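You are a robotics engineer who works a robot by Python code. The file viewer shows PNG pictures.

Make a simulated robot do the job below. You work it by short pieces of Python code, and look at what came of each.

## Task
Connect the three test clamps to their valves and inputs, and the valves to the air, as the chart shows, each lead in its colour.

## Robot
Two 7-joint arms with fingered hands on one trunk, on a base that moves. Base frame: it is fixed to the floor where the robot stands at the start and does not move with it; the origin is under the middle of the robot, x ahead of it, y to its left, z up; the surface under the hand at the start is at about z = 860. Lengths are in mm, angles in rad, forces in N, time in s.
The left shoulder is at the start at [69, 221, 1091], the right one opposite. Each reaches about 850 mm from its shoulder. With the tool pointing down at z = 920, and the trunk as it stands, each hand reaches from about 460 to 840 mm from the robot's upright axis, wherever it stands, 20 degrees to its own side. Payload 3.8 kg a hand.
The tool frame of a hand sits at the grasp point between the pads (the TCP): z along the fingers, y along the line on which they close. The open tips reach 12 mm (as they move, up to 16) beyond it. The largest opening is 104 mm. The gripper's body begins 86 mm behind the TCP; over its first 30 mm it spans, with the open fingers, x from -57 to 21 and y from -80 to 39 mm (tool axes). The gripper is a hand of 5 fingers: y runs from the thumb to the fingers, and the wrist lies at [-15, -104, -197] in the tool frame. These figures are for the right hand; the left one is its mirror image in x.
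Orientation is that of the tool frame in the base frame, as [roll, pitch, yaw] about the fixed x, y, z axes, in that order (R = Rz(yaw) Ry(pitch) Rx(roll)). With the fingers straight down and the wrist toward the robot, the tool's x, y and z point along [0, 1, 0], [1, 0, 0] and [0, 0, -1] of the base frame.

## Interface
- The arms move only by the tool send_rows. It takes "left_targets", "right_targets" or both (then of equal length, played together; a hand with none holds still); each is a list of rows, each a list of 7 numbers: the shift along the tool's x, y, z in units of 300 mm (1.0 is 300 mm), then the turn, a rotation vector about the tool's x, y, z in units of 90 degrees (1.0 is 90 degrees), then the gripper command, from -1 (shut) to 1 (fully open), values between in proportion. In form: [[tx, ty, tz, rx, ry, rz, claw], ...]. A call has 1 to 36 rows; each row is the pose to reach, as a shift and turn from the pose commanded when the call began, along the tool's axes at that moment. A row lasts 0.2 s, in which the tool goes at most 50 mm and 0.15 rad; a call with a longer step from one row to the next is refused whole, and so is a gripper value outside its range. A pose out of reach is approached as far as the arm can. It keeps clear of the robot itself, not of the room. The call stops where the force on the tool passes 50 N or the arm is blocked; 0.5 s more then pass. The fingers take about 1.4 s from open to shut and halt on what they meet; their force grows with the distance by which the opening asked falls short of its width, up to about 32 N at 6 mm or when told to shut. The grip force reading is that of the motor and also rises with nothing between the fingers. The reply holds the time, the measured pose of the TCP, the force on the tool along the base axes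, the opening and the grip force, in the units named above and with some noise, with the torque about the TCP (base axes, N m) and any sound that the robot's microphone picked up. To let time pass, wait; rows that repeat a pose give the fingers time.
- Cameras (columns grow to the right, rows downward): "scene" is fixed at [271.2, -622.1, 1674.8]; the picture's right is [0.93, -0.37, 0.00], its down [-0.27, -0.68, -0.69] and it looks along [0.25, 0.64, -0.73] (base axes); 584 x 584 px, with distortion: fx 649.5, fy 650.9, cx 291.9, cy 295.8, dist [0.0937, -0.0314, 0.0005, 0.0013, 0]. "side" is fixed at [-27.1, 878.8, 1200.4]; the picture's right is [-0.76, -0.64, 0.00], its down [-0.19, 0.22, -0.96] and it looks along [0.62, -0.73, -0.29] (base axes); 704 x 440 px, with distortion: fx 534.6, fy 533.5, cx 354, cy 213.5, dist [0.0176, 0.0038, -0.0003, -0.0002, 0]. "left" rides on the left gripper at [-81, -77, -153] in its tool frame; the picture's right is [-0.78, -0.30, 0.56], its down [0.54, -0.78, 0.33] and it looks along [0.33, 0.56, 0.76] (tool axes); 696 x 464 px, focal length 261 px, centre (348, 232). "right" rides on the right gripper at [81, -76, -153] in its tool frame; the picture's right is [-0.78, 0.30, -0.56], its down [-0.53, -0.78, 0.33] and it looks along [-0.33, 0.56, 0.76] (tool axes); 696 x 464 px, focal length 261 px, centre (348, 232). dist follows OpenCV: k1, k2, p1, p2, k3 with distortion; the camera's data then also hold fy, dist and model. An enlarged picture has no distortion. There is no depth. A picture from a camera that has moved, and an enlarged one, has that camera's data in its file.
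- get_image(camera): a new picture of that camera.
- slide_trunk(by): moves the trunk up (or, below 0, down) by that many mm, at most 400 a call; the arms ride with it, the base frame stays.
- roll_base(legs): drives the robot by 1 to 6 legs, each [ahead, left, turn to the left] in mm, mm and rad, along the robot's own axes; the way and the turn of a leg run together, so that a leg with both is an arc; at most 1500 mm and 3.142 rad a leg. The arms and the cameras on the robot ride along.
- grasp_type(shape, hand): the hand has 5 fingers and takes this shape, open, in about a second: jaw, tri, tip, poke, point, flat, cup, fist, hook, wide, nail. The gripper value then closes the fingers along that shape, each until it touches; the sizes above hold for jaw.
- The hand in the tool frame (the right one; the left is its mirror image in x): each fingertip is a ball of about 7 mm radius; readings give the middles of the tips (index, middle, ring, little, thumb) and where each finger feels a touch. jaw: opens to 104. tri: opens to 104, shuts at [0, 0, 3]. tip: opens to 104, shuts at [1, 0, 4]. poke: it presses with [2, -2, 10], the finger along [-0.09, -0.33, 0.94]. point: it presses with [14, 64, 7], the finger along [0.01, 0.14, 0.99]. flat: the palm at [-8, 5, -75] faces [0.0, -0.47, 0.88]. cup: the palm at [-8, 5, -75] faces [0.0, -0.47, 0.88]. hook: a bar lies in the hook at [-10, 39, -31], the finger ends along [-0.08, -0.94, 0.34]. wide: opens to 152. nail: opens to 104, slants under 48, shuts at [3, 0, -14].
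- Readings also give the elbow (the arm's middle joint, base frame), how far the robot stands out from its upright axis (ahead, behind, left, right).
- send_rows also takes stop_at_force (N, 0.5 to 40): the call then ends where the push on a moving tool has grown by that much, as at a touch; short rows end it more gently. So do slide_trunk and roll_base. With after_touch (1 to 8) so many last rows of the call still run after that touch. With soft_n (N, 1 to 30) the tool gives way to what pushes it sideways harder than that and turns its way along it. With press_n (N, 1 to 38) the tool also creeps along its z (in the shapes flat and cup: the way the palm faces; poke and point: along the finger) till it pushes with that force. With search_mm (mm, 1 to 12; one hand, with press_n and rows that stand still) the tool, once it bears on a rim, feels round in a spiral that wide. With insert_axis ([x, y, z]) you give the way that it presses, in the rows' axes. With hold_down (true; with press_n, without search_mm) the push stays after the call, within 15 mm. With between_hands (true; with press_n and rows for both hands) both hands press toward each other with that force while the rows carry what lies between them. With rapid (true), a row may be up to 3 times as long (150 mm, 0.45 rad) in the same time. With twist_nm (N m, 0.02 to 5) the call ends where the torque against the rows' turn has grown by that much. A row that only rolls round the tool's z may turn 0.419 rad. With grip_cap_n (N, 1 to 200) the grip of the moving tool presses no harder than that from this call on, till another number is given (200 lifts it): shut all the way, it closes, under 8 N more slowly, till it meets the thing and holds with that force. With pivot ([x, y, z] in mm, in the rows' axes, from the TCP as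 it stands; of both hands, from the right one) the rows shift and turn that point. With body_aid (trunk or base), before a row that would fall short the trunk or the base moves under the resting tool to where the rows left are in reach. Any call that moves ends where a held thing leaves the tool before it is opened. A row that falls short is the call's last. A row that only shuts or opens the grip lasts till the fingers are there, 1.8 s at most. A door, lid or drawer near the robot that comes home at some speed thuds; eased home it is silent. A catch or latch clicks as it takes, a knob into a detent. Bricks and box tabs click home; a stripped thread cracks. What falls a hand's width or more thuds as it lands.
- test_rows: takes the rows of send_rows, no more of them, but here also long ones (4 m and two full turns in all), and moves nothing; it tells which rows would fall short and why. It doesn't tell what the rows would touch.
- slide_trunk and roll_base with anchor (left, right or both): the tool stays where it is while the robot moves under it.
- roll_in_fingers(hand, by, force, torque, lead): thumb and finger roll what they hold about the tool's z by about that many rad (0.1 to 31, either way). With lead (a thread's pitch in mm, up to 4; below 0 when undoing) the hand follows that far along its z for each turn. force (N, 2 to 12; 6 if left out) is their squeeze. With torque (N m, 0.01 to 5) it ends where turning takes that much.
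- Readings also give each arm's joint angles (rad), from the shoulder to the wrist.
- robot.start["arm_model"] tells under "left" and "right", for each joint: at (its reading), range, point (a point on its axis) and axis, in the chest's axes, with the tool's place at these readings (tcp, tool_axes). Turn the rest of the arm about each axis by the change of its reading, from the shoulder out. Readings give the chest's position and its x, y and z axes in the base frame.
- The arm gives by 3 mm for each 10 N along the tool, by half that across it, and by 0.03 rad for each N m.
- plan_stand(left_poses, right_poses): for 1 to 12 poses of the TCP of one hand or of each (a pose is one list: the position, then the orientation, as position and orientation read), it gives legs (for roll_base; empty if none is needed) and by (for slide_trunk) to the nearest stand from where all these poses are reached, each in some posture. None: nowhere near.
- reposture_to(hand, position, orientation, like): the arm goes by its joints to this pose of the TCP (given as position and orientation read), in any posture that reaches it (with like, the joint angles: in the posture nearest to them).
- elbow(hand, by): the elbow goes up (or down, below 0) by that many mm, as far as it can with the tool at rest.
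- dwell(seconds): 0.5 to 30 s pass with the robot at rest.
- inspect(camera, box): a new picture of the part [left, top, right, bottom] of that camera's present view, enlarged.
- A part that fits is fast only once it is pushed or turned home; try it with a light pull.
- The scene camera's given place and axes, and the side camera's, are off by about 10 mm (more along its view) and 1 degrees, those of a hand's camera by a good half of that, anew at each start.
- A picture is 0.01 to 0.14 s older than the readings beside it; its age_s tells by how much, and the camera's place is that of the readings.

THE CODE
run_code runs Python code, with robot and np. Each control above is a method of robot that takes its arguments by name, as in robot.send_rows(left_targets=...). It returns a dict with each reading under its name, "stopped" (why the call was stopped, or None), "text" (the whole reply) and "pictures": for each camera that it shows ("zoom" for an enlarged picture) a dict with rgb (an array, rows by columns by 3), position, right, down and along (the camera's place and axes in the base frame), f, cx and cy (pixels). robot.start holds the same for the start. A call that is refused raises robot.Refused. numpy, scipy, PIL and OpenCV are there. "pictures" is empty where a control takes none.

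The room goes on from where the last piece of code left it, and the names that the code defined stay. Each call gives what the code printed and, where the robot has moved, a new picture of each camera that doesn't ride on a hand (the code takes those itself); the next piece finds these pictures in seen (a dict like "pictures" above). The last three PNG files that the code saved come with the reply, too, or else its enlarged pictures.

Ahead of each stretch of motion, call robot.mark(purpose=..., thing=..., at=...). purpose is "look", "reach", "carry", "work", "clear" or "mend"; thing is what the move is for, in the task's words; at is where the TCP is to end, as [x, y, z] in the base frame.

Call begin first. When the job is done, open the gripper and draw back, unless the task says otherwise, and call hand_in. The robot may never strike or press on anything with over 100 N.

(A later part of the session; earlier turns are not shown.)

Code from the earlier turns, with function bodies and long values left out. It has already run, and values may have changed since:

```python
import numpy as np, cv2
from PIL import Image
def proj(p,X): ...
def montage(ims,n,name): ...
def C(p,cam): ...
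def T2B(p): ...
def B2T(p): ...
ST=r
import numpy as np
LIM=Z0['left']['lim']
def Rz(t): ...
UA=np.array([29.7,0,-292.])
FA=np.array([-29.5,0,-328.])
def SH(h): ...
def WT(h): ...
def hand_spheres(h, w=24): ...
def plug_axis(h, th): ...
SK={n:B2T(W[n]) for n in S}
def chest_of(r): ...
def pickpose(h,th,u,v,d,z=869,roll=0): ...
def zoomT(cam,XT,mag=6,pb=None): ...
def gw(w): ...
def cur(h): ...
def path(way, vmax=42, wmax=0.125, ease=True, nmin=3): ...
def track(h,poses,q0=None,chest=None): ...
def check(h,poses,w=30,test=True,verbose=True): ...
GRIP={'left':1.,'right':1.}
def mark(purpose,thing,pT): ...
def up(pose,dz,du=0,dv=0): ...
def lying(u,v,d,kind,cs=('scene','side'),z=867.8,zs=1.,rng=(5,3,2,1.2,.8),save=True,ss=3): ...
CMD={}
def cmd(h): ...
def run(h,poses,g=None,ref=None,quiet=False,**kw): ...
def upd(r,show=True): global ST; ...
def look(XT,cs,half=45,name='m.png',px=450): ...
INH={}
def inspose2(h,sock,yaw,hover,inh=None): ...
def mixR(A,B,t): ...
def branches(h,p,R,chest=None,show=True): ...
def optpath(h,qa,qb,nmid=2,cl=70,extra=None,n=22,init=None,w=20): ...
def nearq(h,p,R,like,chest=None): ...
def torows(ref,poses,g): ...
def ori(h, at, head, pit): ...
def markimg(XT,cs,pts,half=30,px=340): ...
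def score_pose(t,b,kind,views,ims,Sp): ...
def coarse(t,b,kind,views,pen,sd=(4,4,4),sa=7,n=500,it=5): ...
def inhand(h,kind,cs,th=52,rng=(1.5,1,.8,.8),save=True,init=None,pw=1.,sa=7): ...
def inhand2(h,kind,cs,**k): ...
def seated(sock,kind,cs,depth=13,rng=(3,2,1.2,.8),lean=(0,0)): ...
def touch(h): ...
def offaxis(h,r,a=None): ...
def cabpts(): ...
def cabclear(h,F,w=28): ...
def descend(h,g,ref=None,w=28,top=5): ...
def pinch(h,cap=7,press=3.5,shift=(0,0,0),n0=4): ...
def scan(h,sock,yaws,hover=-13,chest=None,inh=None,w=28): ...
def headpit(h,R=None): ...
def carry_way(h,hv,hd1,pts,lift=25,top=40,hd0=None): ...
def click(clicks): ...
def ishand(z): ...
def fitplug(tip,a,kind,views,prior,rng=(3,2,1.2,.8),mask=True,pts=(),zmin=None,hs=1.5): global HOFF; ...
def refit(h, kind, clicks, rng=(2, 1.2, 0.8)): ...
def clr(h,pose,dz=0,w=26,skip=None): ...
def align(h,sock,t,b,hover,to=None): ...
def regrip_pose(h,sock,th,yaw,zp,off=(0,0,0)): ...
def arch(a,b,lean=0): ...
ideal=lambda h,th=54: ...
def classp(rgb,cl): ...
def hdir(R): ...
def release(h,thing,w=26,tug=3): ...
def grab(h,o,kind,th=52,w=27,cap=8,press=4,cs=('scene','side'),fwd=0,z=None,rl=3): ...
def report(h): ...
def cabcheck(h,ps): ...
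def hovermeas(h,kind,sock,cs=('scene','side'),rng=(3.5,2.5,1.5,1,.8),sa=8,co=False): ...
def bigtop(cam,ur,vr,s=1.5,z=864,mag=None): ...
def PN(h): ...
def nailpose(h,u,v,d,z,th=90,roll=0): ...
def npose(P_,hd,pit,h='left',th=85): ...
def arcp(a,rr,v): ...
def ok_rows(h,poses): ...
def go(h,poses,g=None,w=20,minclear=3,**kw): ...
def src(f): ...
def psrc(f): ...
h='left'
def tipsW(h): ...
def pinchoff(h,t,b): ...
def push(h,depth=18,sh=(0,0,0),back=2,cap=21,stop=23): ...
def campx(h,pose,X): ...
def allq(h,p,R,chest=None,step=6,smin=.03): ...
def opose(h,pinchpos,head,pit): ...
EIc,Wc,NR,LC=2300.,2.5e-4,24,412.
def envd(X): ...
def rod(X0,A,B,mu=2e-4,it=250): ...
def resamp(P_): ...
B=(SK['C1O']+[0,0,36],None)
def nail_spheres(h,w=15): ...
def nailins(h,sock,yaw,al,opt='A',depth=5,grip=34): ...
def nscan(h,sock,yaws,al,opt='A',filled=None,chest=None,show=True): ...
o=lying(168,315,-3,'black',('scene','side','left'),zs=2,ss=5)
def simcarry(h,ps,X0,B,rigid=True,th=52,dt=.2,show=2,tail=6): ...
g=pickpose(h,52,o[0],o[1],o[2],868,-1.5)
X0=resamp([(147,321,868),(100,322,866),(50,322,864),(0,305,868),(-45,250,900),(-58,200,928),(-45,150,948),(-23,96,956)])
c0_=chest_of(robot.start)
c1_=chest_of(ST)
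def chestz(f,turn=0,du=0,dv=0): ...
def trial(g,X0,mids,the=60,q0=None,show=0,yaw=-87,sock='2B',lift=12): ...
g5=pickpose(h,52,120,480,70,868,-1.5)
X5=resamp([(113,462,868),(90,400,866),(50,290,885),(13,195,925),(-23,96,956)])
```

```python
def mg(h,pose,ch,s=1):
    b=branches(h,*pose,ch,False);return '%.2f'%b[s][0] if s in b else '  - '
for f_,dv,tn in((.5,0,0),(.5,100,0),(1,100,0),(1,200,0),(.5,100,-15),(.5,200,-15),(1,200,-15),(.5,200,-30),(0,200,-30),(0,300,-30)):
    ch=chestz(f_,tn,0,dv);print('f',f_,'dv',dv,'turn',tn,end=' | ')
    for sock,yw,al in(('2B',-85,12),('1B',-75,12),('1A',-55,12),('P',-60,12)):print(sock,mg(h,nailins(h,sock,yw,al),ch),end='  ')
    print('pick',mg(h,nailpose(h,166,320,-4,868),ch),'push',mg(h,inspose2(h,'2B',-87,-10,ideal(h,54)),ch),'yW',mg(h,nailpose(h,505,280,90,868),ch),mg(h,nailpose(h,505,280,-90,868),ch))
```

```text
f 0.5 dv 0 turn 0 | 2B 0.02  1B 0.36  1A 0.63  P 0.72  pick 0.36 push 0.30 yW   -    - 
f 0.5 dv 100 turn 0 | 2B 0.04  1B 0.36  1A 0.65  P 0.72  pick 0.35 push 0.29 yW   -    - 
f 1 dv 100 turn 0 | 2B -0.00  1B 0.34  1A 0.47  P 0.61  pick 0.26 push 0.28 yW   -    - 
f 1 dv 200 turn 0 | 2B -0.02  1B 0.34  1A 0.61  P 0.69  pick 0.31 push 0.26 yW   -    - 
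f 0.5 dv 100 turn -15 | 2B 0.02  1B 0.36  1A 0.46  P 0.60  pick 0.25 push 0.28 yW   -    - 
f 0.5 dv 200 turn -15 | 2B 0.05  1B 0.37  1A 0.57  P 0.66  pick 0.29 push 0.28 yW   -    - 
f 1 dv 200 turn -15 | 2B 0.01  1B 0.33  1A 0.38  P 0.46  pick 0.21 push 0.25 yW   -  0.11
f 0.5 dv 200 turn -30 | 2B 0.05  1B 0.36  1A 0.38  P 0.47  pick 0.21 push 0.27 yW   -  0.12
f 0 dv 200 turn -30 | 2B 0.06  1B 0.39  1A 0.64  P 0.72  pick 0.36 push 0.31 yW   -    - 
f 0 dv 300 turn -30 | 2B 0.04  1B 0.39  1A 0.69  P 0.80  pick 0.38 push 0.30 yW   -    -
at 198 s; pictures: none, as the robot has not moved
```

```python
mark('mend','black lead, free plug',[o[0],o[1],880])
r=upd(robot.grasp_type(shape='nail',hand='left'));GRIP[h]=1.;CMD[h]=None
d=np.radians(o[2]);pt=np.array([o[0],o[1]])-3*np.array([np.cos(d),np.sin(d)])
g=nailpose(h,pt[0],pt[1],o[2],868,80);c=cur(h);hv=up(g,22)
ps=path([c,(np.array([*hv[0][:2],hv[0][2]+18]),mixR(c[1],hv[1],.7)),hv],vmax=20,wmax=.08,nmin=6);print(len(ps))
r=run(h,ps,g=gw(23),ref=c);print(tipsW(h),ST[h+'_fingertips'])
look(np.array([pt[0],pt[1],880]),('scene','side','left'),45,px=450);
```

```text
t 199.3 stopped: None
8
t 201.6 stopped: None
left pinch [163.41 321.37 869.86] w 24.2 gf 3.9 F [-0.2   0.46  0.2 ] q [1.56, 1.02, -2.05, 1.72, -2.19, 1.52, -0.46] m 0.49 elbow [ -77.    437.73 1232.8 ] armclear 108
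   err [-0.62  0.53 -1.84] [-0.15 -0.02  0.12]
(array([163.16, 338.17, 888.46]), array([160.74, 300.25, 889.69])) [[-1.9, 16.7, -14.8], [9.5, -4.1, -48.2], [25.1, -7.1, -55.8], [35.6, -8.6, -61.6], [-2.2, -21.3, -15.9]]
at 202 s; pictures: scene, side, m.png
```

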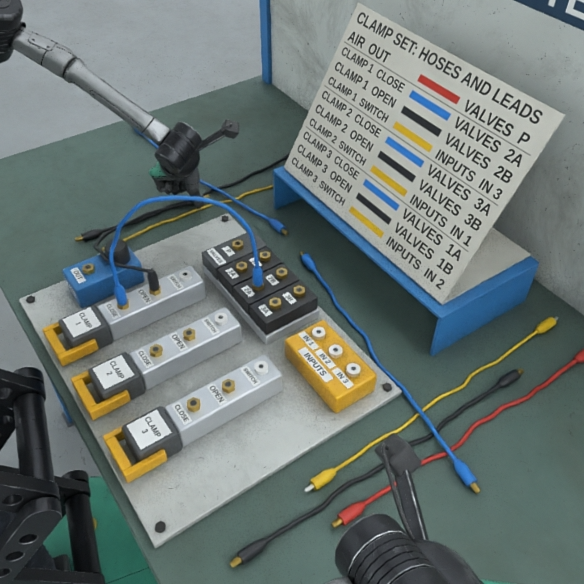

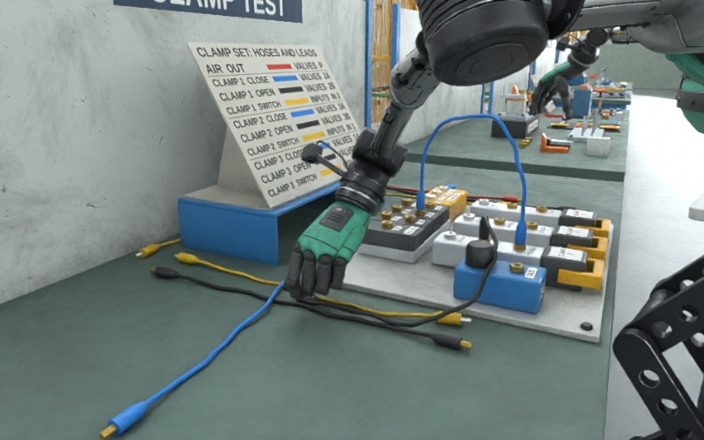

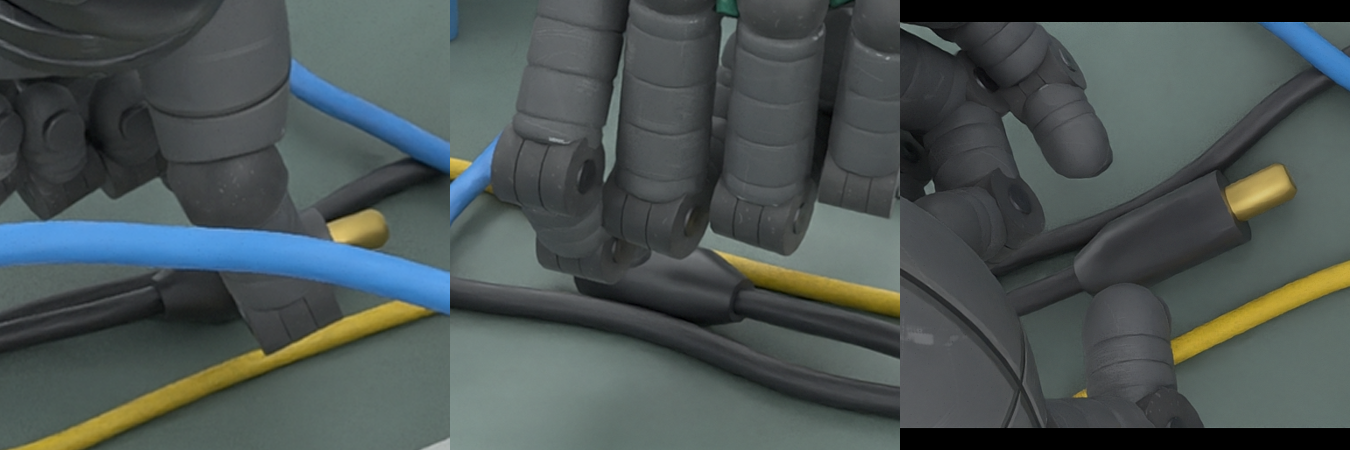

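```python
o2=lying(o[0],o[1],o[2],'black',('left',),z=868.2,zs=.2,ss=.5,save=False)
d=np.radians(o[2]);pt=(np.array(o[:2])+np.array(o2[:2]))/2-4*np.array([np.cos(d),np.sin(d)])
g=nailpose(h,pt[0],pt[1],o[2],870.5,82);g=(g[0]+g[1]@[0,1.0,0],g[1]);c=cur(h)
r=run(h,path([c,g],vmax=6,nmin=4),g=gw(20),ref=c,stop_at_force=3);print(tipsW(h))
look(np.array([pt[0],pt[1],872]),('scene','side','left'),35,px=400);
```

```text
plug pinch u,v,dir,z,slope [165.73 322.13 -12.29 868.21   0.  ] edges [25] sd [0.24 0.2  0.22 0.34 0.22]
Traceback (most recent call last):
  File "code150", line 2, in <module>
    d=np.radians(o[2]);pt=(np.array(o[:2])+np.array(o2[:2]))/2-4*np.array([np.cos(d),np.sin(d)])
                                           ~~~~~~~~^^^^^^^^
ValueError: setting an array element with a sequence. The requested array has an inhomogeneous shape after 1 dimensions. The detected shape was (2,) + inhomogeneous part.
at 202 s; pictures: 779_zoom.png
```

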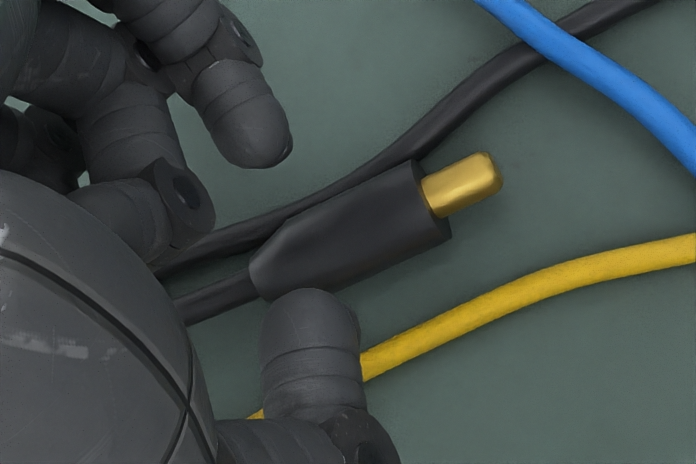

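```python
o3=lying(165.7,321.5,-9,'black',('scene','side','left'),z=868.2,zs=1,ss=4);print(HOFF);print(robot.dwell.__doc__ if 0 else '')
```

```text
plug pinch u,v,dir,z,slope [167.45 325.03 -12.25 865.14   3.55] edges [16, 5, 20] sd [0.3  0.39 0.27 0.64 0.32]
[array([-1.92, -2.15,  0.24])]
at 202 s; pictures: m.png
```

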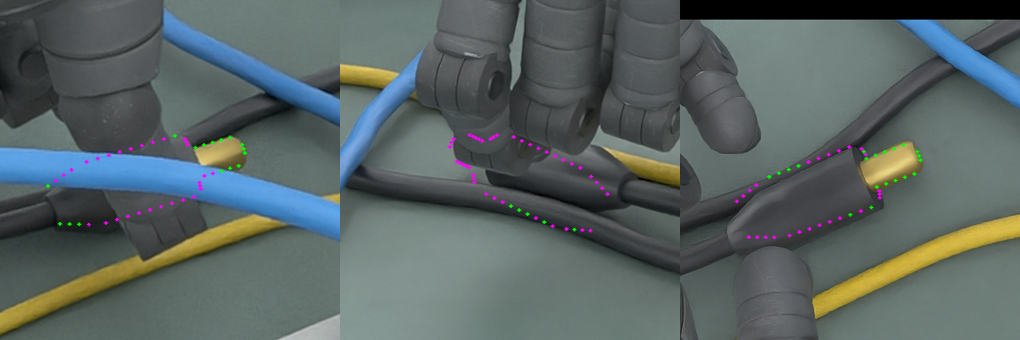

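```python
d=np.radians(o[2]);pt=np.array(o[:2])-4*np.array([np.cos(d),np.sin(d)])
g=nailpose(h,pt[0],pt[1],o[2],870.5,82);g=(g[0]+g[1]@[0,1.0,0],g[1]);c=cur(h)
r=run(h,path([c,g],vmax=6,nmin=4),g=gw(20),ref=c,stop_at_force=3);print(tipsW(h))
look(np.array([pt[0],pt[1],872]),('scene','side','left'),35,px=400);
```

```text
t 203.2 stopped: None
left pinch [161.76 322.69 853.74] w 21.1 gf 0.1 F [0.14 0.58 0.1 ] q [1.52, 0.99, -2.05, 1.66, -2.18, 1.49, -0.48] m 0.51 elbow [ -72.83  433.31 1223.3 ] armclear 100
   err [-0.72  0.73  1.57] [ 0.08 -0.2  -0.07]
(array([163.68, 340.57, 871.54]), array([160.54, 304.5 , 873.01]))
at 203 s; pictures: scene, side, m.png
```

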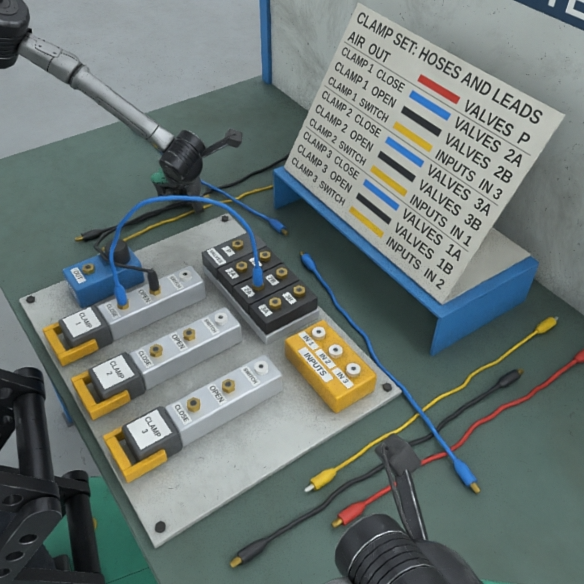

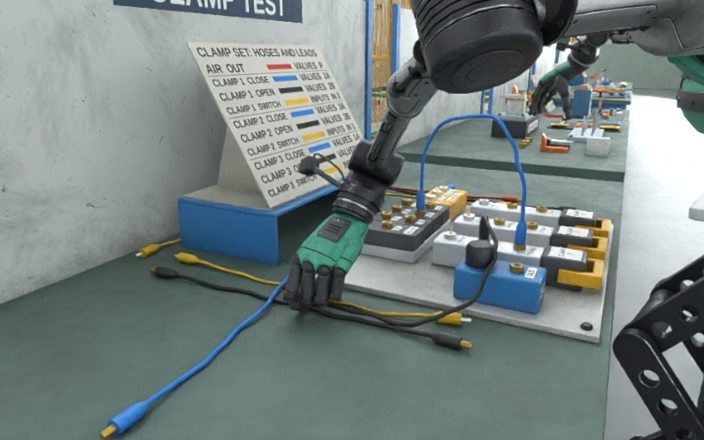

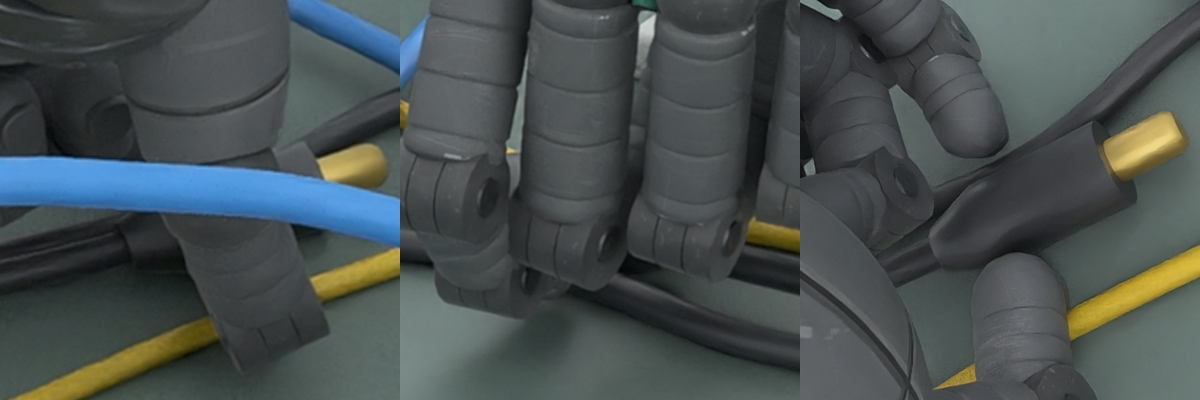

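```python
c=cur(h);CMD[h]=c;r=pinch(h,cap=12,press=2.5,shift=-2.5*c[1][:,1],n0=3);print(ST[h+'_fingertips'],tipsW(h))
c=cur(h);r=run(h,[up(c,8),up(c,16),up(c,26)],g=-1,ref=c);print(ST[h+'_fingertips'])
INH[h]=(PN(h)+plug_axis(h,np.radians(86))*34,plug_axis(h,np.radians(86)))
look(cur(h)[0]+cur(h)[1]@PN(h),('scene','side','left'),45,px=400);
```

```text
t 205.9 stopped: None
  > left_mean force: [-0.12, 0.41, 2.76]
  > left_touch: [[-3.4, 8.7, -11.8], -, -, -, [-3.5, -7.9, -13.8]]
  > right_mean force: [-0.12, 0.1, -0.06]
left pinch [160.69 319.55 851.74] w 10.2 gf 11.6 F [1.21 0.73 3.  ] q [1.52, 0.98, -2.05, 1.66, -2.18, 1.5, -0.47] m 0.51 elbow [ -70.22  430.1  1226.5 ] armclear 100
   err [-0.9  -0.64 -2.  ] [-0.01 -0.11 -0.  ]
[[-2.9, 11.8, -13.4], [9.4, -1.6, -57.4], [25.4, -6.0, -65.1], [37.0, -5.8, -70.4], [-2.4, -12.8, -15.5]] (array([161.89, 331.27, 869.2 ]), array([159.38, 306.78, 871.16]))
t 206.9 stopped: None
  > left_touch: [[-3.4, 8.2, -12.3], -, -, -, [-3.5, -7.3, -14.5]]
left pinch [162.25 318.76 877.34] w 9.2 gf 11.8 F [-0.56  0.24 -1.  ] q [1.56, 1.02, -2.03, 1.72, -2.16, 1.55, -0.5] m 0.46 elbow [ -77.22  437.26 1234.6 ] armclear 117
   err [ 1.56 -0.79 -0.4 ] [0. 0. 0.]
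[[-2.9, 11.8, -13.4], [9.3, -2.0, -59.2], [25.0, -5.0, -65.8], [36.8, -6.6, -70.2], [-2.4, -12.8, -15.5]]
at 207 s; pictures: scene, side, m.png
```

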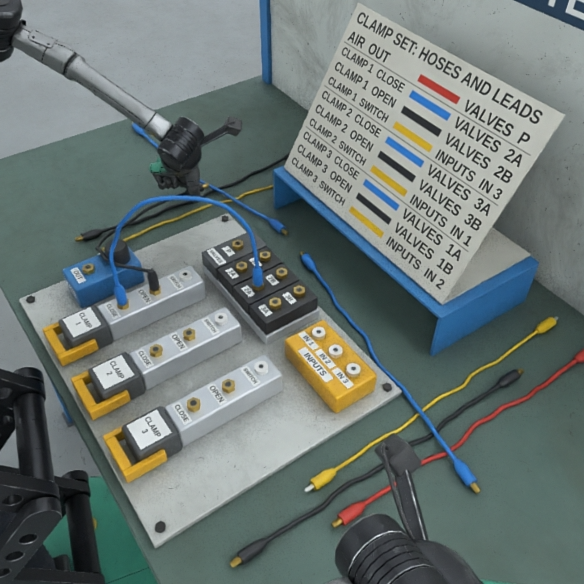

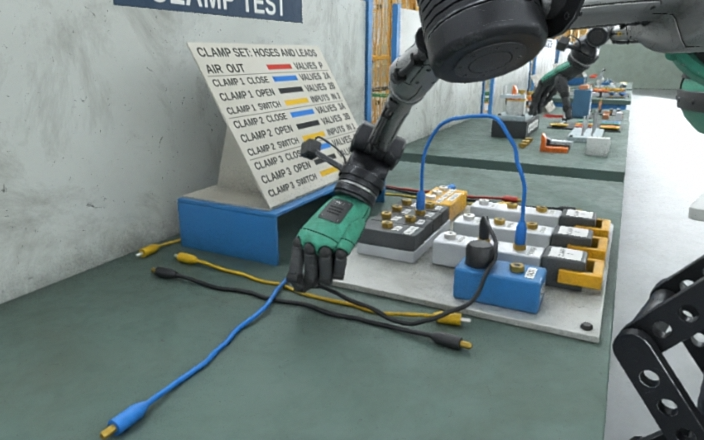

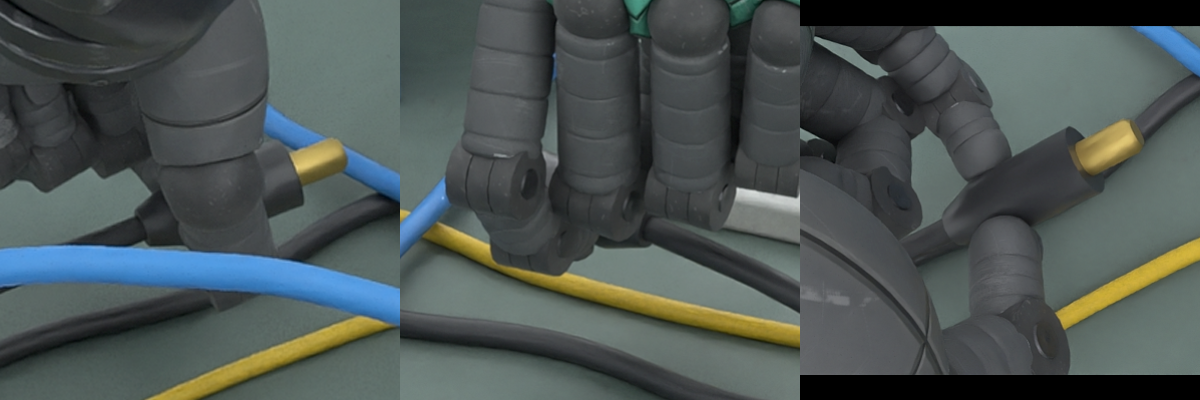

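```python
t,b,tl=inhand(h,'black',('scene','side','left'),init=(PN(h)+plug_axis(h,np.radians(92))*34,plug_axis(h,np.radians(92))),rng=(2.5,1.5,1,.8));print(HOFF)
```

```text
in hand: tip [-36.26  -2.84 -11.33] theta 85.8 skew -2.5 pinch from tip 33.8 off-axis 0.8 0.7 edges [24, 0, 25] sd [0.39 0.79 0.66 0.84 0.33] 
   world tip [195.66 313.55 897.55] lean [56.78 -6.44]
[array([ 0.91, -0.36,  1.97])]
at 207 s; pictures: m.png
```

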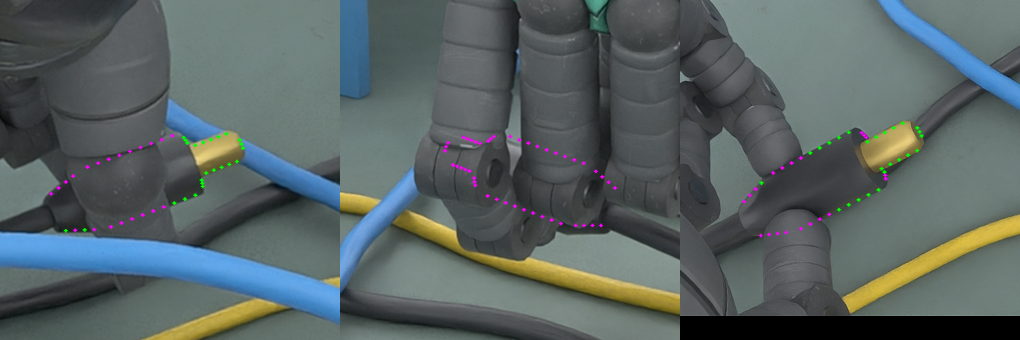

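```python
_hs=hand_spheres;SHAPE={'left':'nail','right':'jaw'}
def hand_spheres(h,w=28):
    S_=_hs(h,w).copy()
    if SHAPE[h]=='nail':
        s=1 if h=='left' else -1;d=(min(w,48)-13)/2
        S_[0]=[-2.5*s,12+d,-14,7];S_[1]=[-2.5*s,-13-d,-15,7];S_[2]=[-3*s,23+d,-15,7];S_[3]=[-3*s,34+d,-16,8];S_[4]=[-3*s,42+d*.7,-36,9];S_[5]=S_[4];S_[6]=[-4*s,38+d*.5,-56,10]
        S_[9]=[-3*s,-25-d,-15,7];S_[10]=[-3*s,-37-d,-17,8.5];S_[11]=[-3*s,-38-d*.7,-40,10];S_[12]=[-4*s,-33-d*.5,-58,13]
    return S_
nail_spheres=hand_spheres
def qtrack(h,ps,q0=None):
    Q=track(h,ps,q0) if q0 is not None else track(h,ps);return np.array(Q[0] if isinstance(Q,tuple) else Q)
def jm(Q):return np.minimum(Q-LIM[:,0],LIM[:,1]-Q).min()
c=cur(h);hvN=npose(SK['P']+[0,0,34+30],108,84,h,86)
for mids in([((155,345,945),28,14),((130,375,1015),68,40),((125,270,1040),98,68)],[((155,345,945),35,10),((130,375,1015),80,35),((125,270,1040),105,65)]):
    way=[c]+[npose(*m,h,86) for m in mids]+[up(hvN,25),hvN];p2=path(way,vmax=40,wmax=.12);print(len(p2));check(h,p2,15);cabcheck(h,p2)
nscan(h,'P',[-60,-70,-80],8);
```

```text
26
26 rows; min: hand 31@0, plugs 80@25, arm 111@25, other 469@12, body 254@12, joint% -6@14 table  jump 0.19 qend [1.51, 0.94, -2.1, 1.26, 0.14, 1.33, -0.49]
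   test: left hand would fall short: row 15, 16 (row 15: joint 3, 6 at its end (1 is at the shoulder); short by 10.0 mm and 0.122 rad; another posture of the arm reaches the last pose; with body_aid the robot looks for a place from which the rows are in reach)
   cable clear min 79@24
27
27 rows; min: hand 31@0, plugs 80@26, arm 111@26, other 471@7, body 261@8, joint% 3@14 table  jump 0.12 qend [1.44, 0.96, -1.99, 1.26, 0.07, 1.33, -0.45]
   test: every row is in reach
   cable clear min 79@25
-60 env 13 table #48 | nuts 32 | plugs 68 #3 | cam [132. 285. 893.] [+1 0.63 [1.2, 1.0, -1.8, 1.4, 0.1, 1.1, -0.5]] [-1 0.17 [1.6, 0.9, -2.4, 1.4, -2.7, -1.2, 2.4]]
-70 env 13 table #48 | nuts 37 | plugs 74 #3 | cam [163. 283. 893.] [+1 0.63 [1.3, 0.9, -1.9, 1.2, 0.1, 1.3, -0.5]] [-1 0.14 [1.6, 0.8, -2.4, 1.2, -2.7, -1.4, 2.4]]
-80 env 13 table #48 | nuts 42 | plugs 81 #3 | cam [193. 276. 893.] [+1 0.44 [1.3, 0.8, -1.9, 1.0, 0.0, 1.6, -0.5]] [-1 0.15 [1.0, 0.8, -1.2, 1.0, 2.7, -1.6, 2.8]]
at 207 s; pictures: scene, side
```

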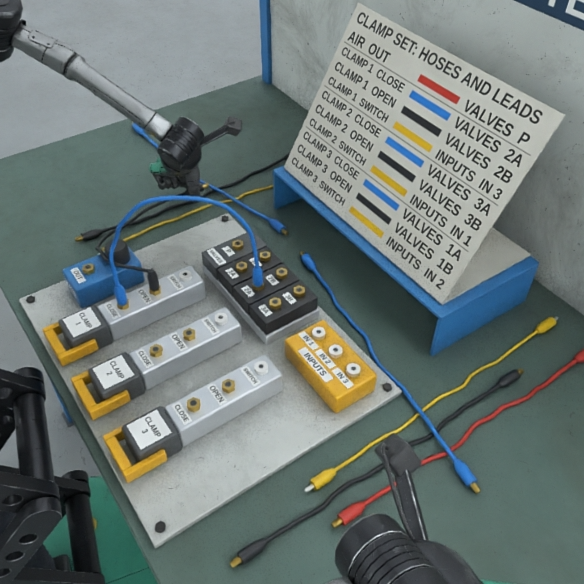

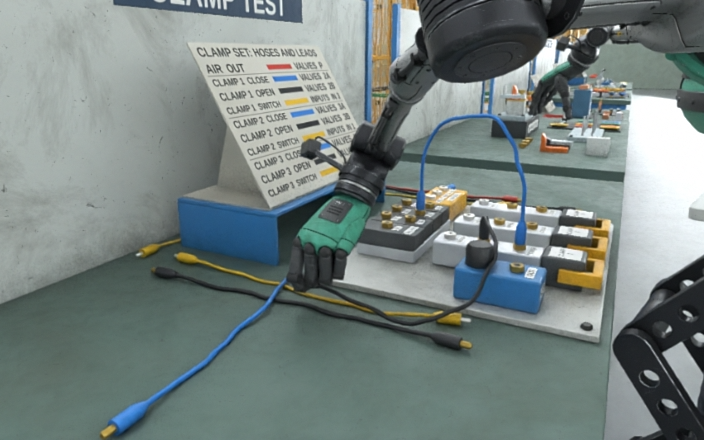

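```python
mids=[((148,360,940),35,9),((95,405,1010),79,36),((112,280,1040),104,66)]
way=[c]+[npose(*m,h,86) for m in mids]+[up(hvN,22),hvN];p2=path(way,vmax=44,wmax=.135);print(len(p2))
mark('carry','black lead to VALVES 2B, first stood in P for a new grip',hvN[0]);r=go(h,p2,g=-1)
t,b=hovermeas(h,'black','P',co=True,sa=10)
```

```text
24
24 rows; min: hand 31@0, plugs 79@23, arm 111@23, other 474@5, body 269@5, joint% 3@12 table  jump 0.13 qend [1.44, 0.96, -1.99, 1.26, 0.07, 1.33, -0.45]
t 212.1 stopped: None
  > left_touch: [[-3.1, 7.1, -12.1], -, -, -, [-1.1, -7.6, -12.9]]
left pinch [144.14  88.6  987.03] w 9.1 gf 11.5 F [-0.1   0.02  0.1 ] q [1.39, 0.98, -1.89, 1.28, 0.0, 1.32, -0.39] m 0.67 elbow [ -74.5  429.4 1200.2] armclear 110
   err [-0.1  -0.53 -1.66] [0.01 0.37 0.  ]
in hand: theta 91.3 skew -4.1 pinch from tip 34.8 lateral 0.8 outward 3.8
tip-socket [ 0.83  2.79 26.84] lean [ 0.07 11.95] edges [21, 12, 31] sd [0.2  0.31 0.2  0.31 0.56] [array([-0.22,  1.96,  1.01])]
at 212 s; pictures: scene, side, m.png
```

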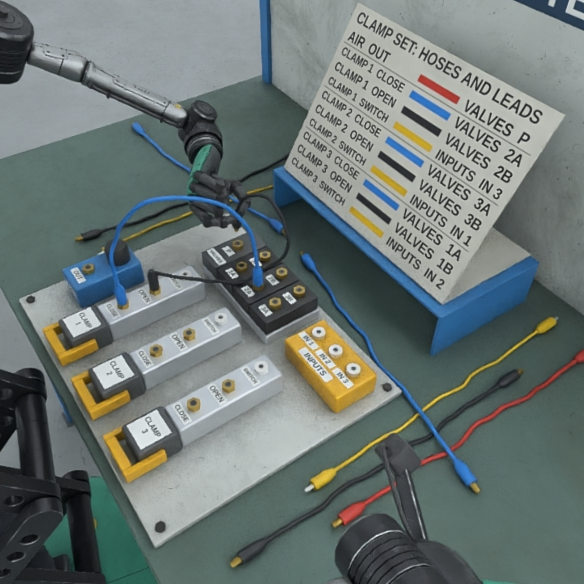

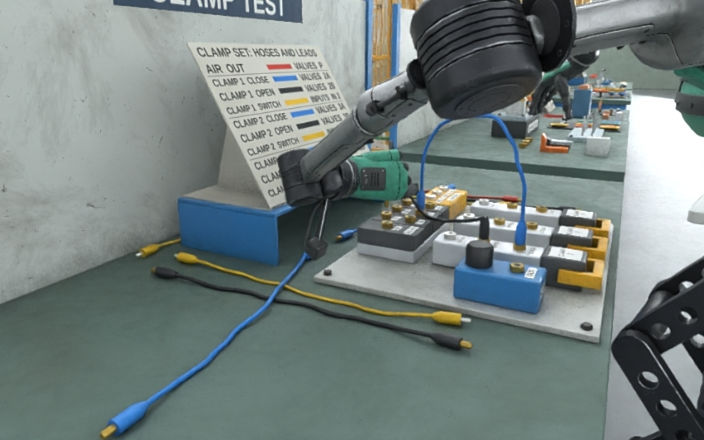

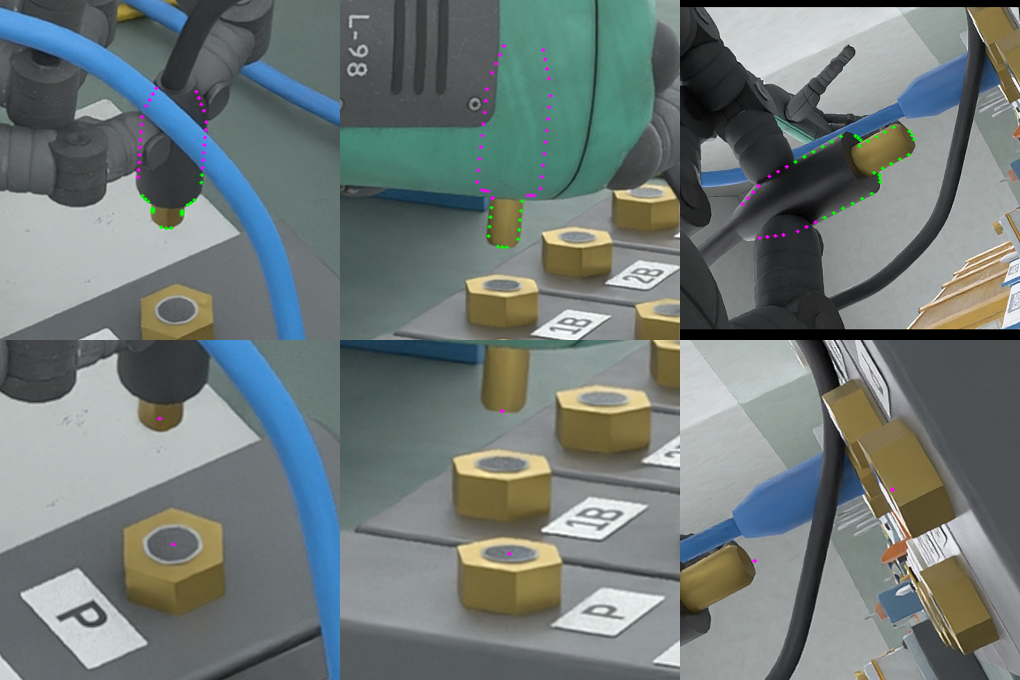

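```python
c=cur(h);to=np.array([0,np.sin(np.radians(10)),-np.cos(np.radians(10))]);a1=align(h,'P',t,b,4,to);a1=(a1[0]+[0,-1.5,0],a1[1]);clr(h,a1,-11,15,'P')
r=run(h,path([c,a1],vmax=9,nmin=4),g=-1,ref=c)
t,b=hovermeas(h,'black','P')
```

```text
clear env 12 table [ -85.  -83. -162.] | nuts 31 [ -3.  35. -16.] | plugs 73 [ -3.  35. -16.]
t 213.4 stopped: None
  > left_touch: [[-3.5, 7.0, -12.5], -, -, -, [-2.4, -7.1, -13.3]]
left pinch [144.49  85.41 966.25] w 9.1 gf 12.9 F [ 0.41 -0.41  0.7 ] q [1.32, 0.93, -1.87, 1.2, 0.04, 1.36, -0.46] m 0.65 elbow [ -70.91  420.08 1186.7 ] armclear 84
   err [ 1.14 -0.15  1.35] [ 0.21 -0.28 -0.14]
in hand: theta 88.5 skew -2.0 pinch from tip 38.6 lateral -1.0 outward 1.9
tip-socket [ 1.5  -0.69  1.85] lean [-0.88  6.82] edges [18, 4, 33] sd [0.35 0.43 0.24 0.26 0.66] [array([0.16, 1.6 , 2.14])]
at 213 s; pictures: scene, side, m.png
```

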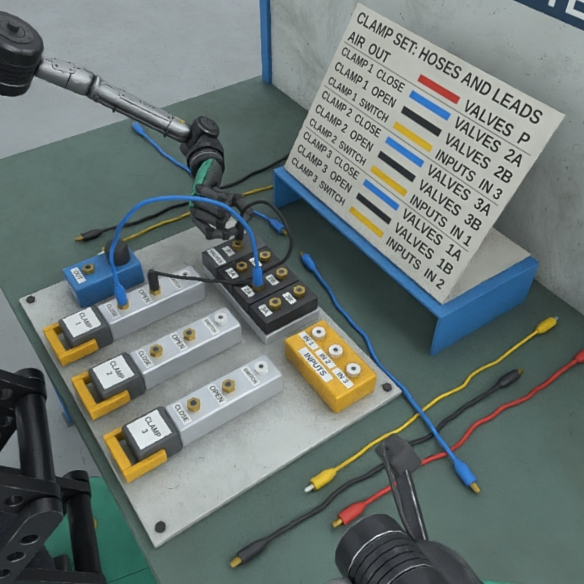

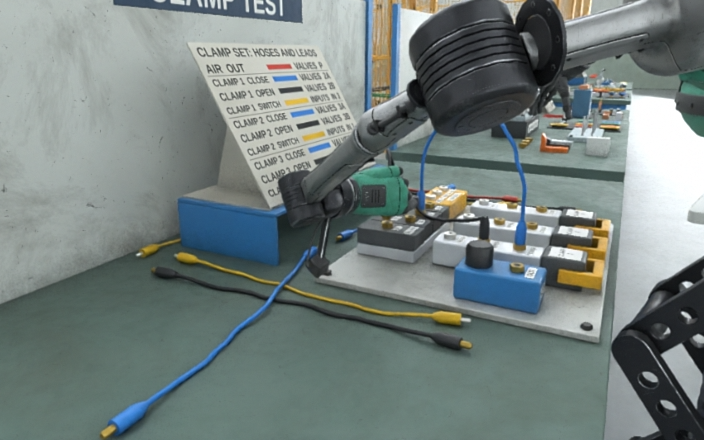

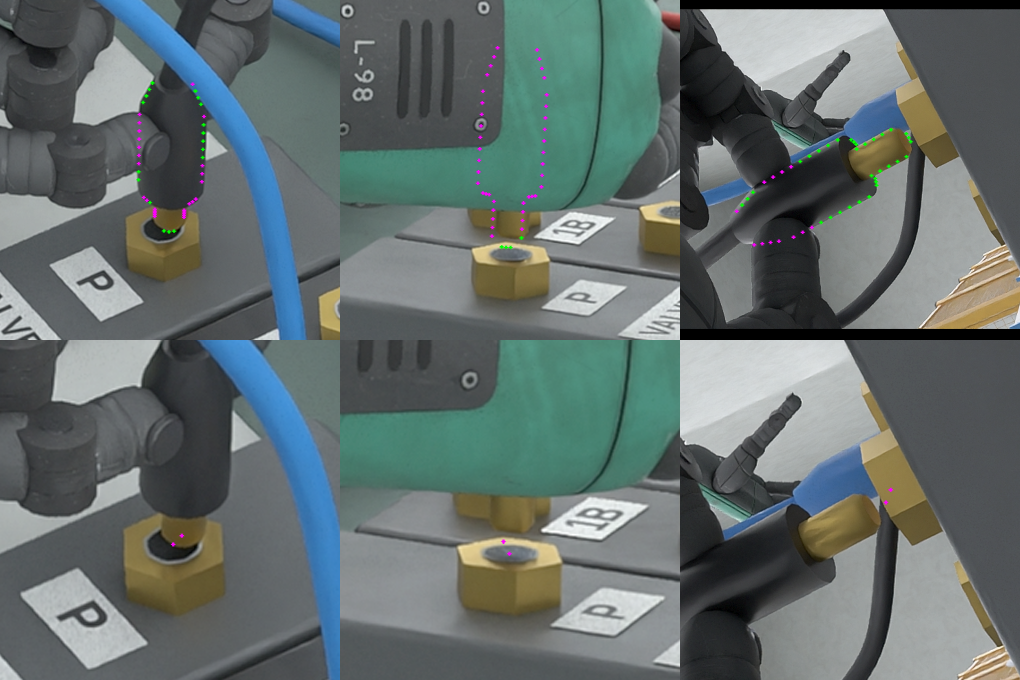

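```python
t,b,tl=refit(h,'black',[(0,0,(170,228)),(1,0,(513,239)),(2,0,(907,140)),(0,49,(175,83))],rng=(1.2,.8));print(t-SK['P']);montage(tl,3,'m.png')
```

```text
tip [139.64 103.82 928.41] lean [-0.56  7.66] theta 89.2 edges [18, 1, 34] sd [0.16 0.26 0.23 0.15 0.24] hand offset [array([1.  , 2.28, 1.59])]
[ 0.57 -2.88  2.71]
at 213 s; pictures: m.png
```

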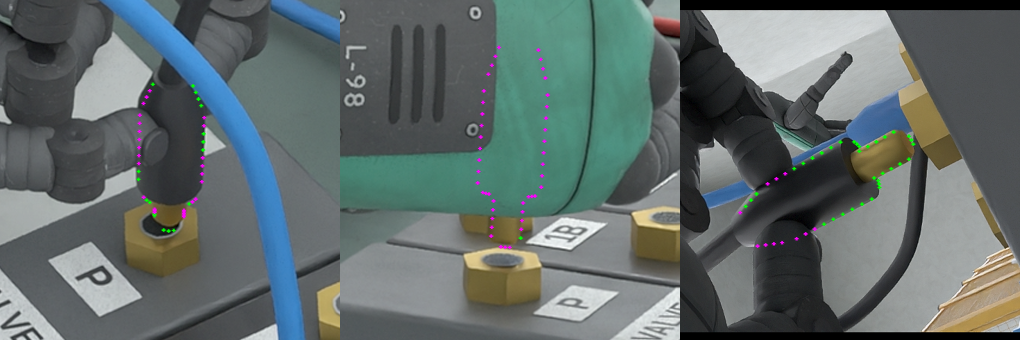

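```python
c=cur(h);ps=[up(c,0,-.4,1.3),up(c,-1,-.6,2.5)]+[up(c,-d_,-.6,2.5+.22*(d_-2)) for d_ in(3,5,7,9,10.5)]
r=run(h,ps,g=-1,ref=c,stop_at_force=3.5)
t,b,tl=seated('P','black',('scene','left'),5.5,lean=(0,6));montage(tl+look(SK['P']+[0,0,15],('side',),35,None,340),3,'m.png')
```

```text
t 215.6 stopped: stopped in row 7 (left hand): the force on the tool changed by as much as was asked; the commanded pose now lies on the row's line, as far along as the tool got
  > left_touch: [[-3.0, 6.8, -12.1], -, -, -, [-1.8, -8.3, -13.6]]
left pinch [143.35  90.   958.37] w 9.1 gf 11.4 F [-0.27 -0.24  2.1 ] q [1.29, 0.92, -1.87, 1.17, 0.04, 1.38, -0.48] m 0.63 elbow [ -71.34  417.92 1180.2 ] armclear 74
   err [-0.54  0.23  2.6 ] [-0.42  0.36  0.04]
P depth 4.8 lean [-0.24  2.87] edges [23, 30] sd [0.39 0.68 0.71 0.24 0.79]
at 216 s; pictures: scene, side, m.png
```

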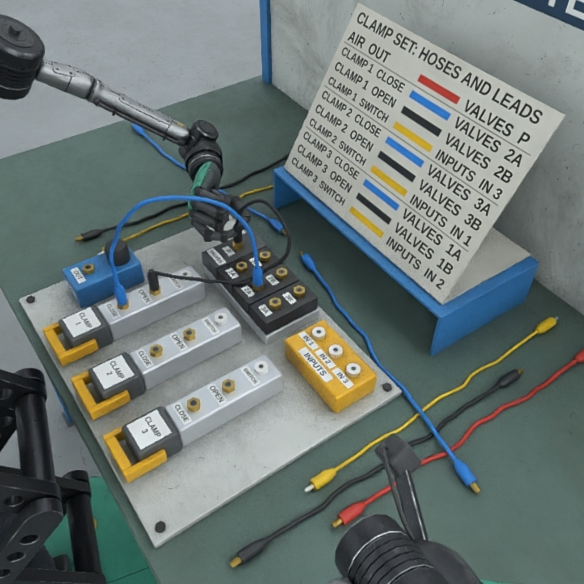

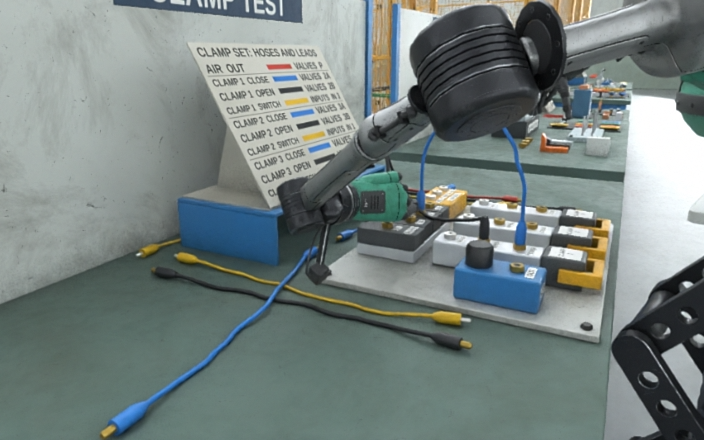

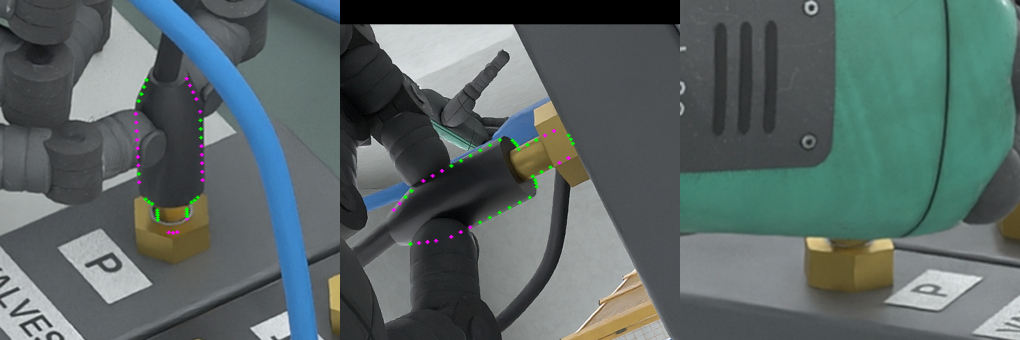

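```python
print(ST['left_ft_torque']);c=cur(h);mark('clear','black lead, standing in P',c[0])
r=run(h,[c,c],g=gw(25),ref=c)
t,b,tl=seated('P','black',('scene','left'),6,lean=(0,4));montage(tl,2,'m.png')
zz=zoomT('scene',(110,50,970),3)['rgb'];Image.fromarray(zz).resize((900,900)).save('a.png')
```

```text
[0.01, 0.04, -0.01]
t 217.3 stopped: None
  > left_mean force: [0.02, -0.05, 0.42]
  > right_mean force: [0.13, -0.12, -0.08]
left pinch [143.47  90.08 958.47] w 25.7 gf 0.0 F [ 0.15 -1.07 -0.3 ] q [1.29, 0.92, -1.87, 1.17, 0.04, 1.38, -0.48] m 0.63 elbow [ -71.34  417.92 1180.2 ] armclear 74
   err [0.12 0.07 0.1 ] [0. 0. 0.]
P depth 4.4 lean [-10.23   0.13] edges [29, 32] sd [0.35 0.63 0.69 0.19 0.78]
at 217 s; pictures: scene, side, m.png, a.png
```

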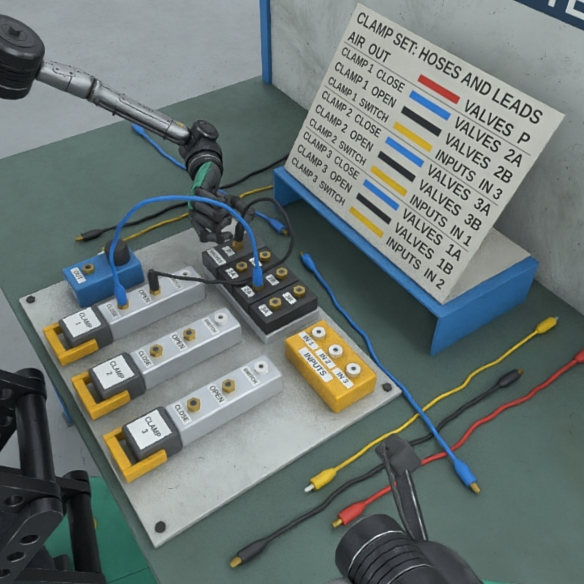

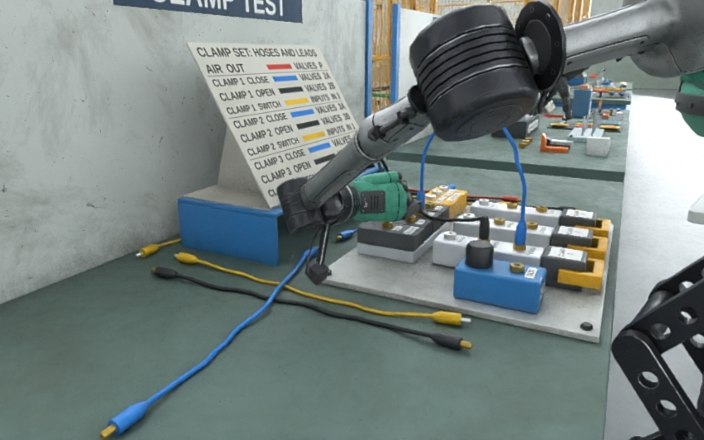

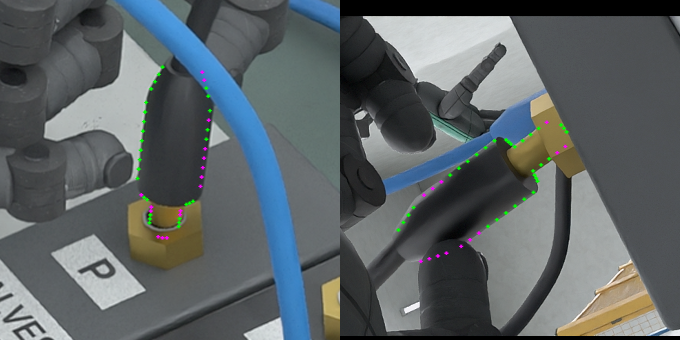

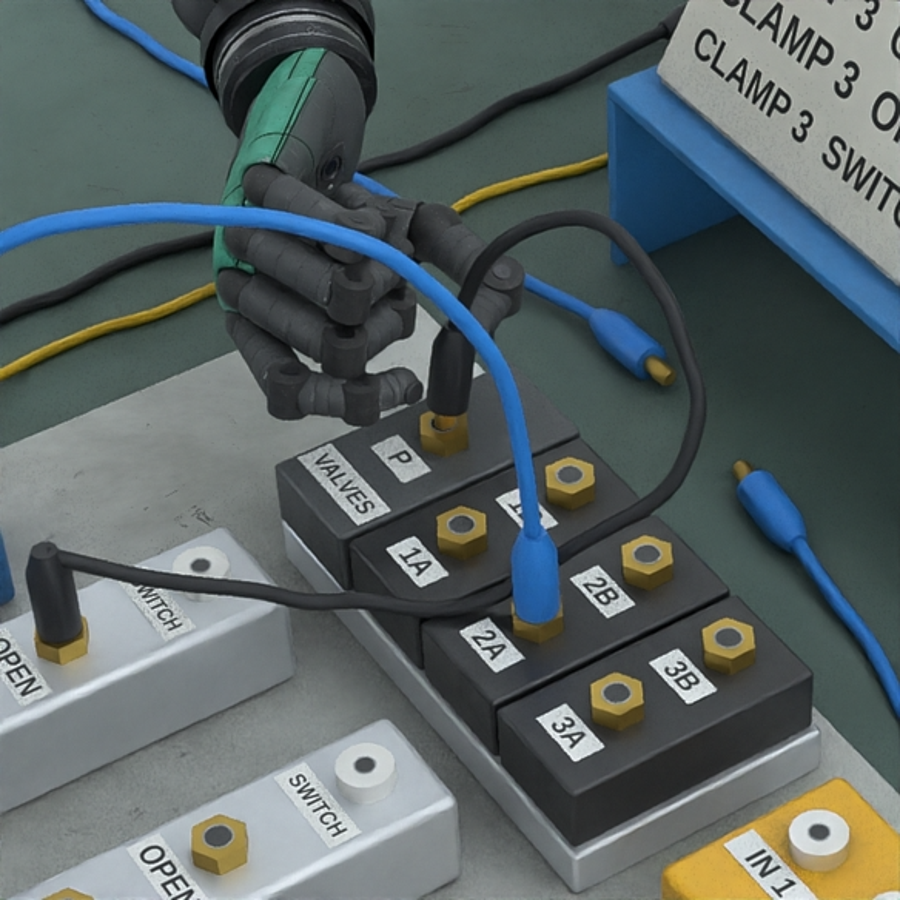

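```python
def simn(h,ps,X0,B,th=88,show=3,tail=3,it=200):
    X=X0;out=[];a=plug_axis(h,np.radians(th));s=1 if h=='left' else -1
    for i,(p,R) in enumerate(list(ps)+[ps[-1]]*tail):
        pc=p+R@PN(h);X,M=rod(X,(pc-R@a*15,-(R@a)),B,it=it);out.append(X)
        if show and (i%show==0 or i==len(ps)+tail-1):print(i,pc.round(),'pivot %.1f skew %.1f'%(-s*M@R[:,1],M@np.cross(R[:,1],R@a)),'q1',X[NR//4].round(),'mid',X[NR//2].round(),'q3',X[3*NR//4].round())
    return out
def overlay(Xs,name='a.png',cols=((255,0,0),(255,0,255),(0,255,255),(0,255,0))):
    ims={c_:cv2.resize(seen[c_]['rgb'],None,fx=2,fy=2,interpolation=cv2.INTER_CUBIC) for c_ in('scene','side')}
    for X,col in zip(Xs,cols):
        for c_ in ims:
            for u in proj(C(seen[c_],c_),T2B(X)):cv2.circle(ims[c_],(int(u[0]*2+.5),int(u[1]*2+.5)),2,col,-1)
    Image.fromarray(np.hstack([ims['scene'][150:850,0:900],ims['side'][100:800,500:1300]])).save(name)
Xs=[]
for Lg in(130,150,170):
    EIc=Wc*Lg**3;print(Lg);out=simn(h,p2+[cur(h)],X0,B,show=6,tail=8);Xs.append(out[-1])
overlay(Xs)
```

```text
130
0 [162. 321. 898.] pivot 2.9 skew 1.0 q1 [ 46. 322. 876.] mid [-42. 278. 890.] q3 [-61. 188. 930.]
6 [144. 366. 947.] pivot 4.6 skew 4.6 q1 [ 40. 317. 936.] mid [-49. 273. 914.] q3 [-75. 179. 925.]
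12 [  95.  405. 1010.] pivot 7.0 skew 6.3 q1 [  33.  318. 1015.] mid [-34. 272. 953.] q3 [-59. 184. 919.]
18 [ 118.  243. 1038.] pivot 8.1 skew -1.6 q1 [ 145.  156. 1096.] mid [ 140.   74. 1041.] q3 [ 69.  58. 974.]
24 [138. 108. 959.] pivot 7.5 skew 1.8 q1 [ 136.   39. 1042.] mid [  82.  -35. 1011.] q3 [  9.   0. 958.]
30 [138. 108. 959.] pivot 7.8 skew 1.9 q1 [ 136.   38. 1040.] mid [  84.  -36. 1005.] q3 [ 11.   1. 953.]
32 [138. 108. 959.] pivot 7.9 skew 1.9 q1 [ 136.   37. 1039.] mid [  84.  -36. 1004.] q3 [ 11.   1. 953.]
150
0 [162. 321. 898.] pivot 2.9 skew 1.5 q1 [ 45. 322. 881.] mid [-44. 278. 893.] q3 [-64. 187. 929.]
6 [144. 366. 947.] pivot 5.7 skew 7.1 q1 [ 40. 317. 940.] mid [-49. 273. 918.] q3 [-75. 178. 924.]
12 [  95.  405. 1010.] pivot -0.4 skew -0.1 q1 [  74.  309. 1074.] mid [  40.  215. 1095.] q3 [  -0.  137. 1047.]
18 [ 118.  243. 1038.] pivot 7.8 skew 0.1 q1 [ 130.  162. 1115.] mid [ 107.   70. 1090.] q3 [  45.   50. 1016.]
24 [138. 108. 959.] pivot 5.4 skew 2.1 q1 [ 129.   64. 1064.] mid [  57.    3. 1085.] q3 [ -15.   20. 1022.]
30 [138. 108. 959.] pivot 5.6 skew 1.9 q1 [ 129.   63. 1064.] mid [  58.    1. 1084.] q3 [ -14.   19. 1021.]
32 [138. 108. 959.] pivot 5.6 skew 1.9 q1 [ 129.   63. 1064.] mid [  58.    1. 1083.] q3 [ -13.   18. 1020.]
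170
0 [162. 321. 898.] pivot 2.9 skew 2.2 q1 [ 45. 322. 883.] mid [-44. 278. 895.] q3 [-65. 186. 929.]
6 [144. 366. 947.] pivot 7.2 skew 10.3 q1 [ 39. 317. 942.] mid [-50. 273. 920.] q3 [-75. 178. 924.]
12 [  95.  405. 1010.] pivot 0.5 skew -5.0 q1 [  90.  303. 1067.] mid [  85.  202. 1076.] q3 [  43.  125. 1028.]
18 [ 118.  243. 1038.] pivot 7.7 skew 2.3 q1 [ 119.  169. 1125.] mid [  81.   79. 1115.] q3 [  23.   56. 1037.]
24 [138. 108. 959.] pivot 2.7 skew 1.8 q1 [ 126.   83. 1072.] mid [  46.   52. 1115.] q3 [ -25.   58. 1050.]
30 [138. 108. 959.] pivot 2.5 skew 1.6 q1 [ 127.   85. 1072.] mid [  46.   54. 1117.] q3 [ -25.   61. 1051.]
32 [138. 108. 959.] pivot 2.5 skew 1.6 q1 [ 127.   85. 1072.] mid [  46.   55. 1117.] q3 [ -25.   61. 1051.]
at 217 s; pictures: a.png
```

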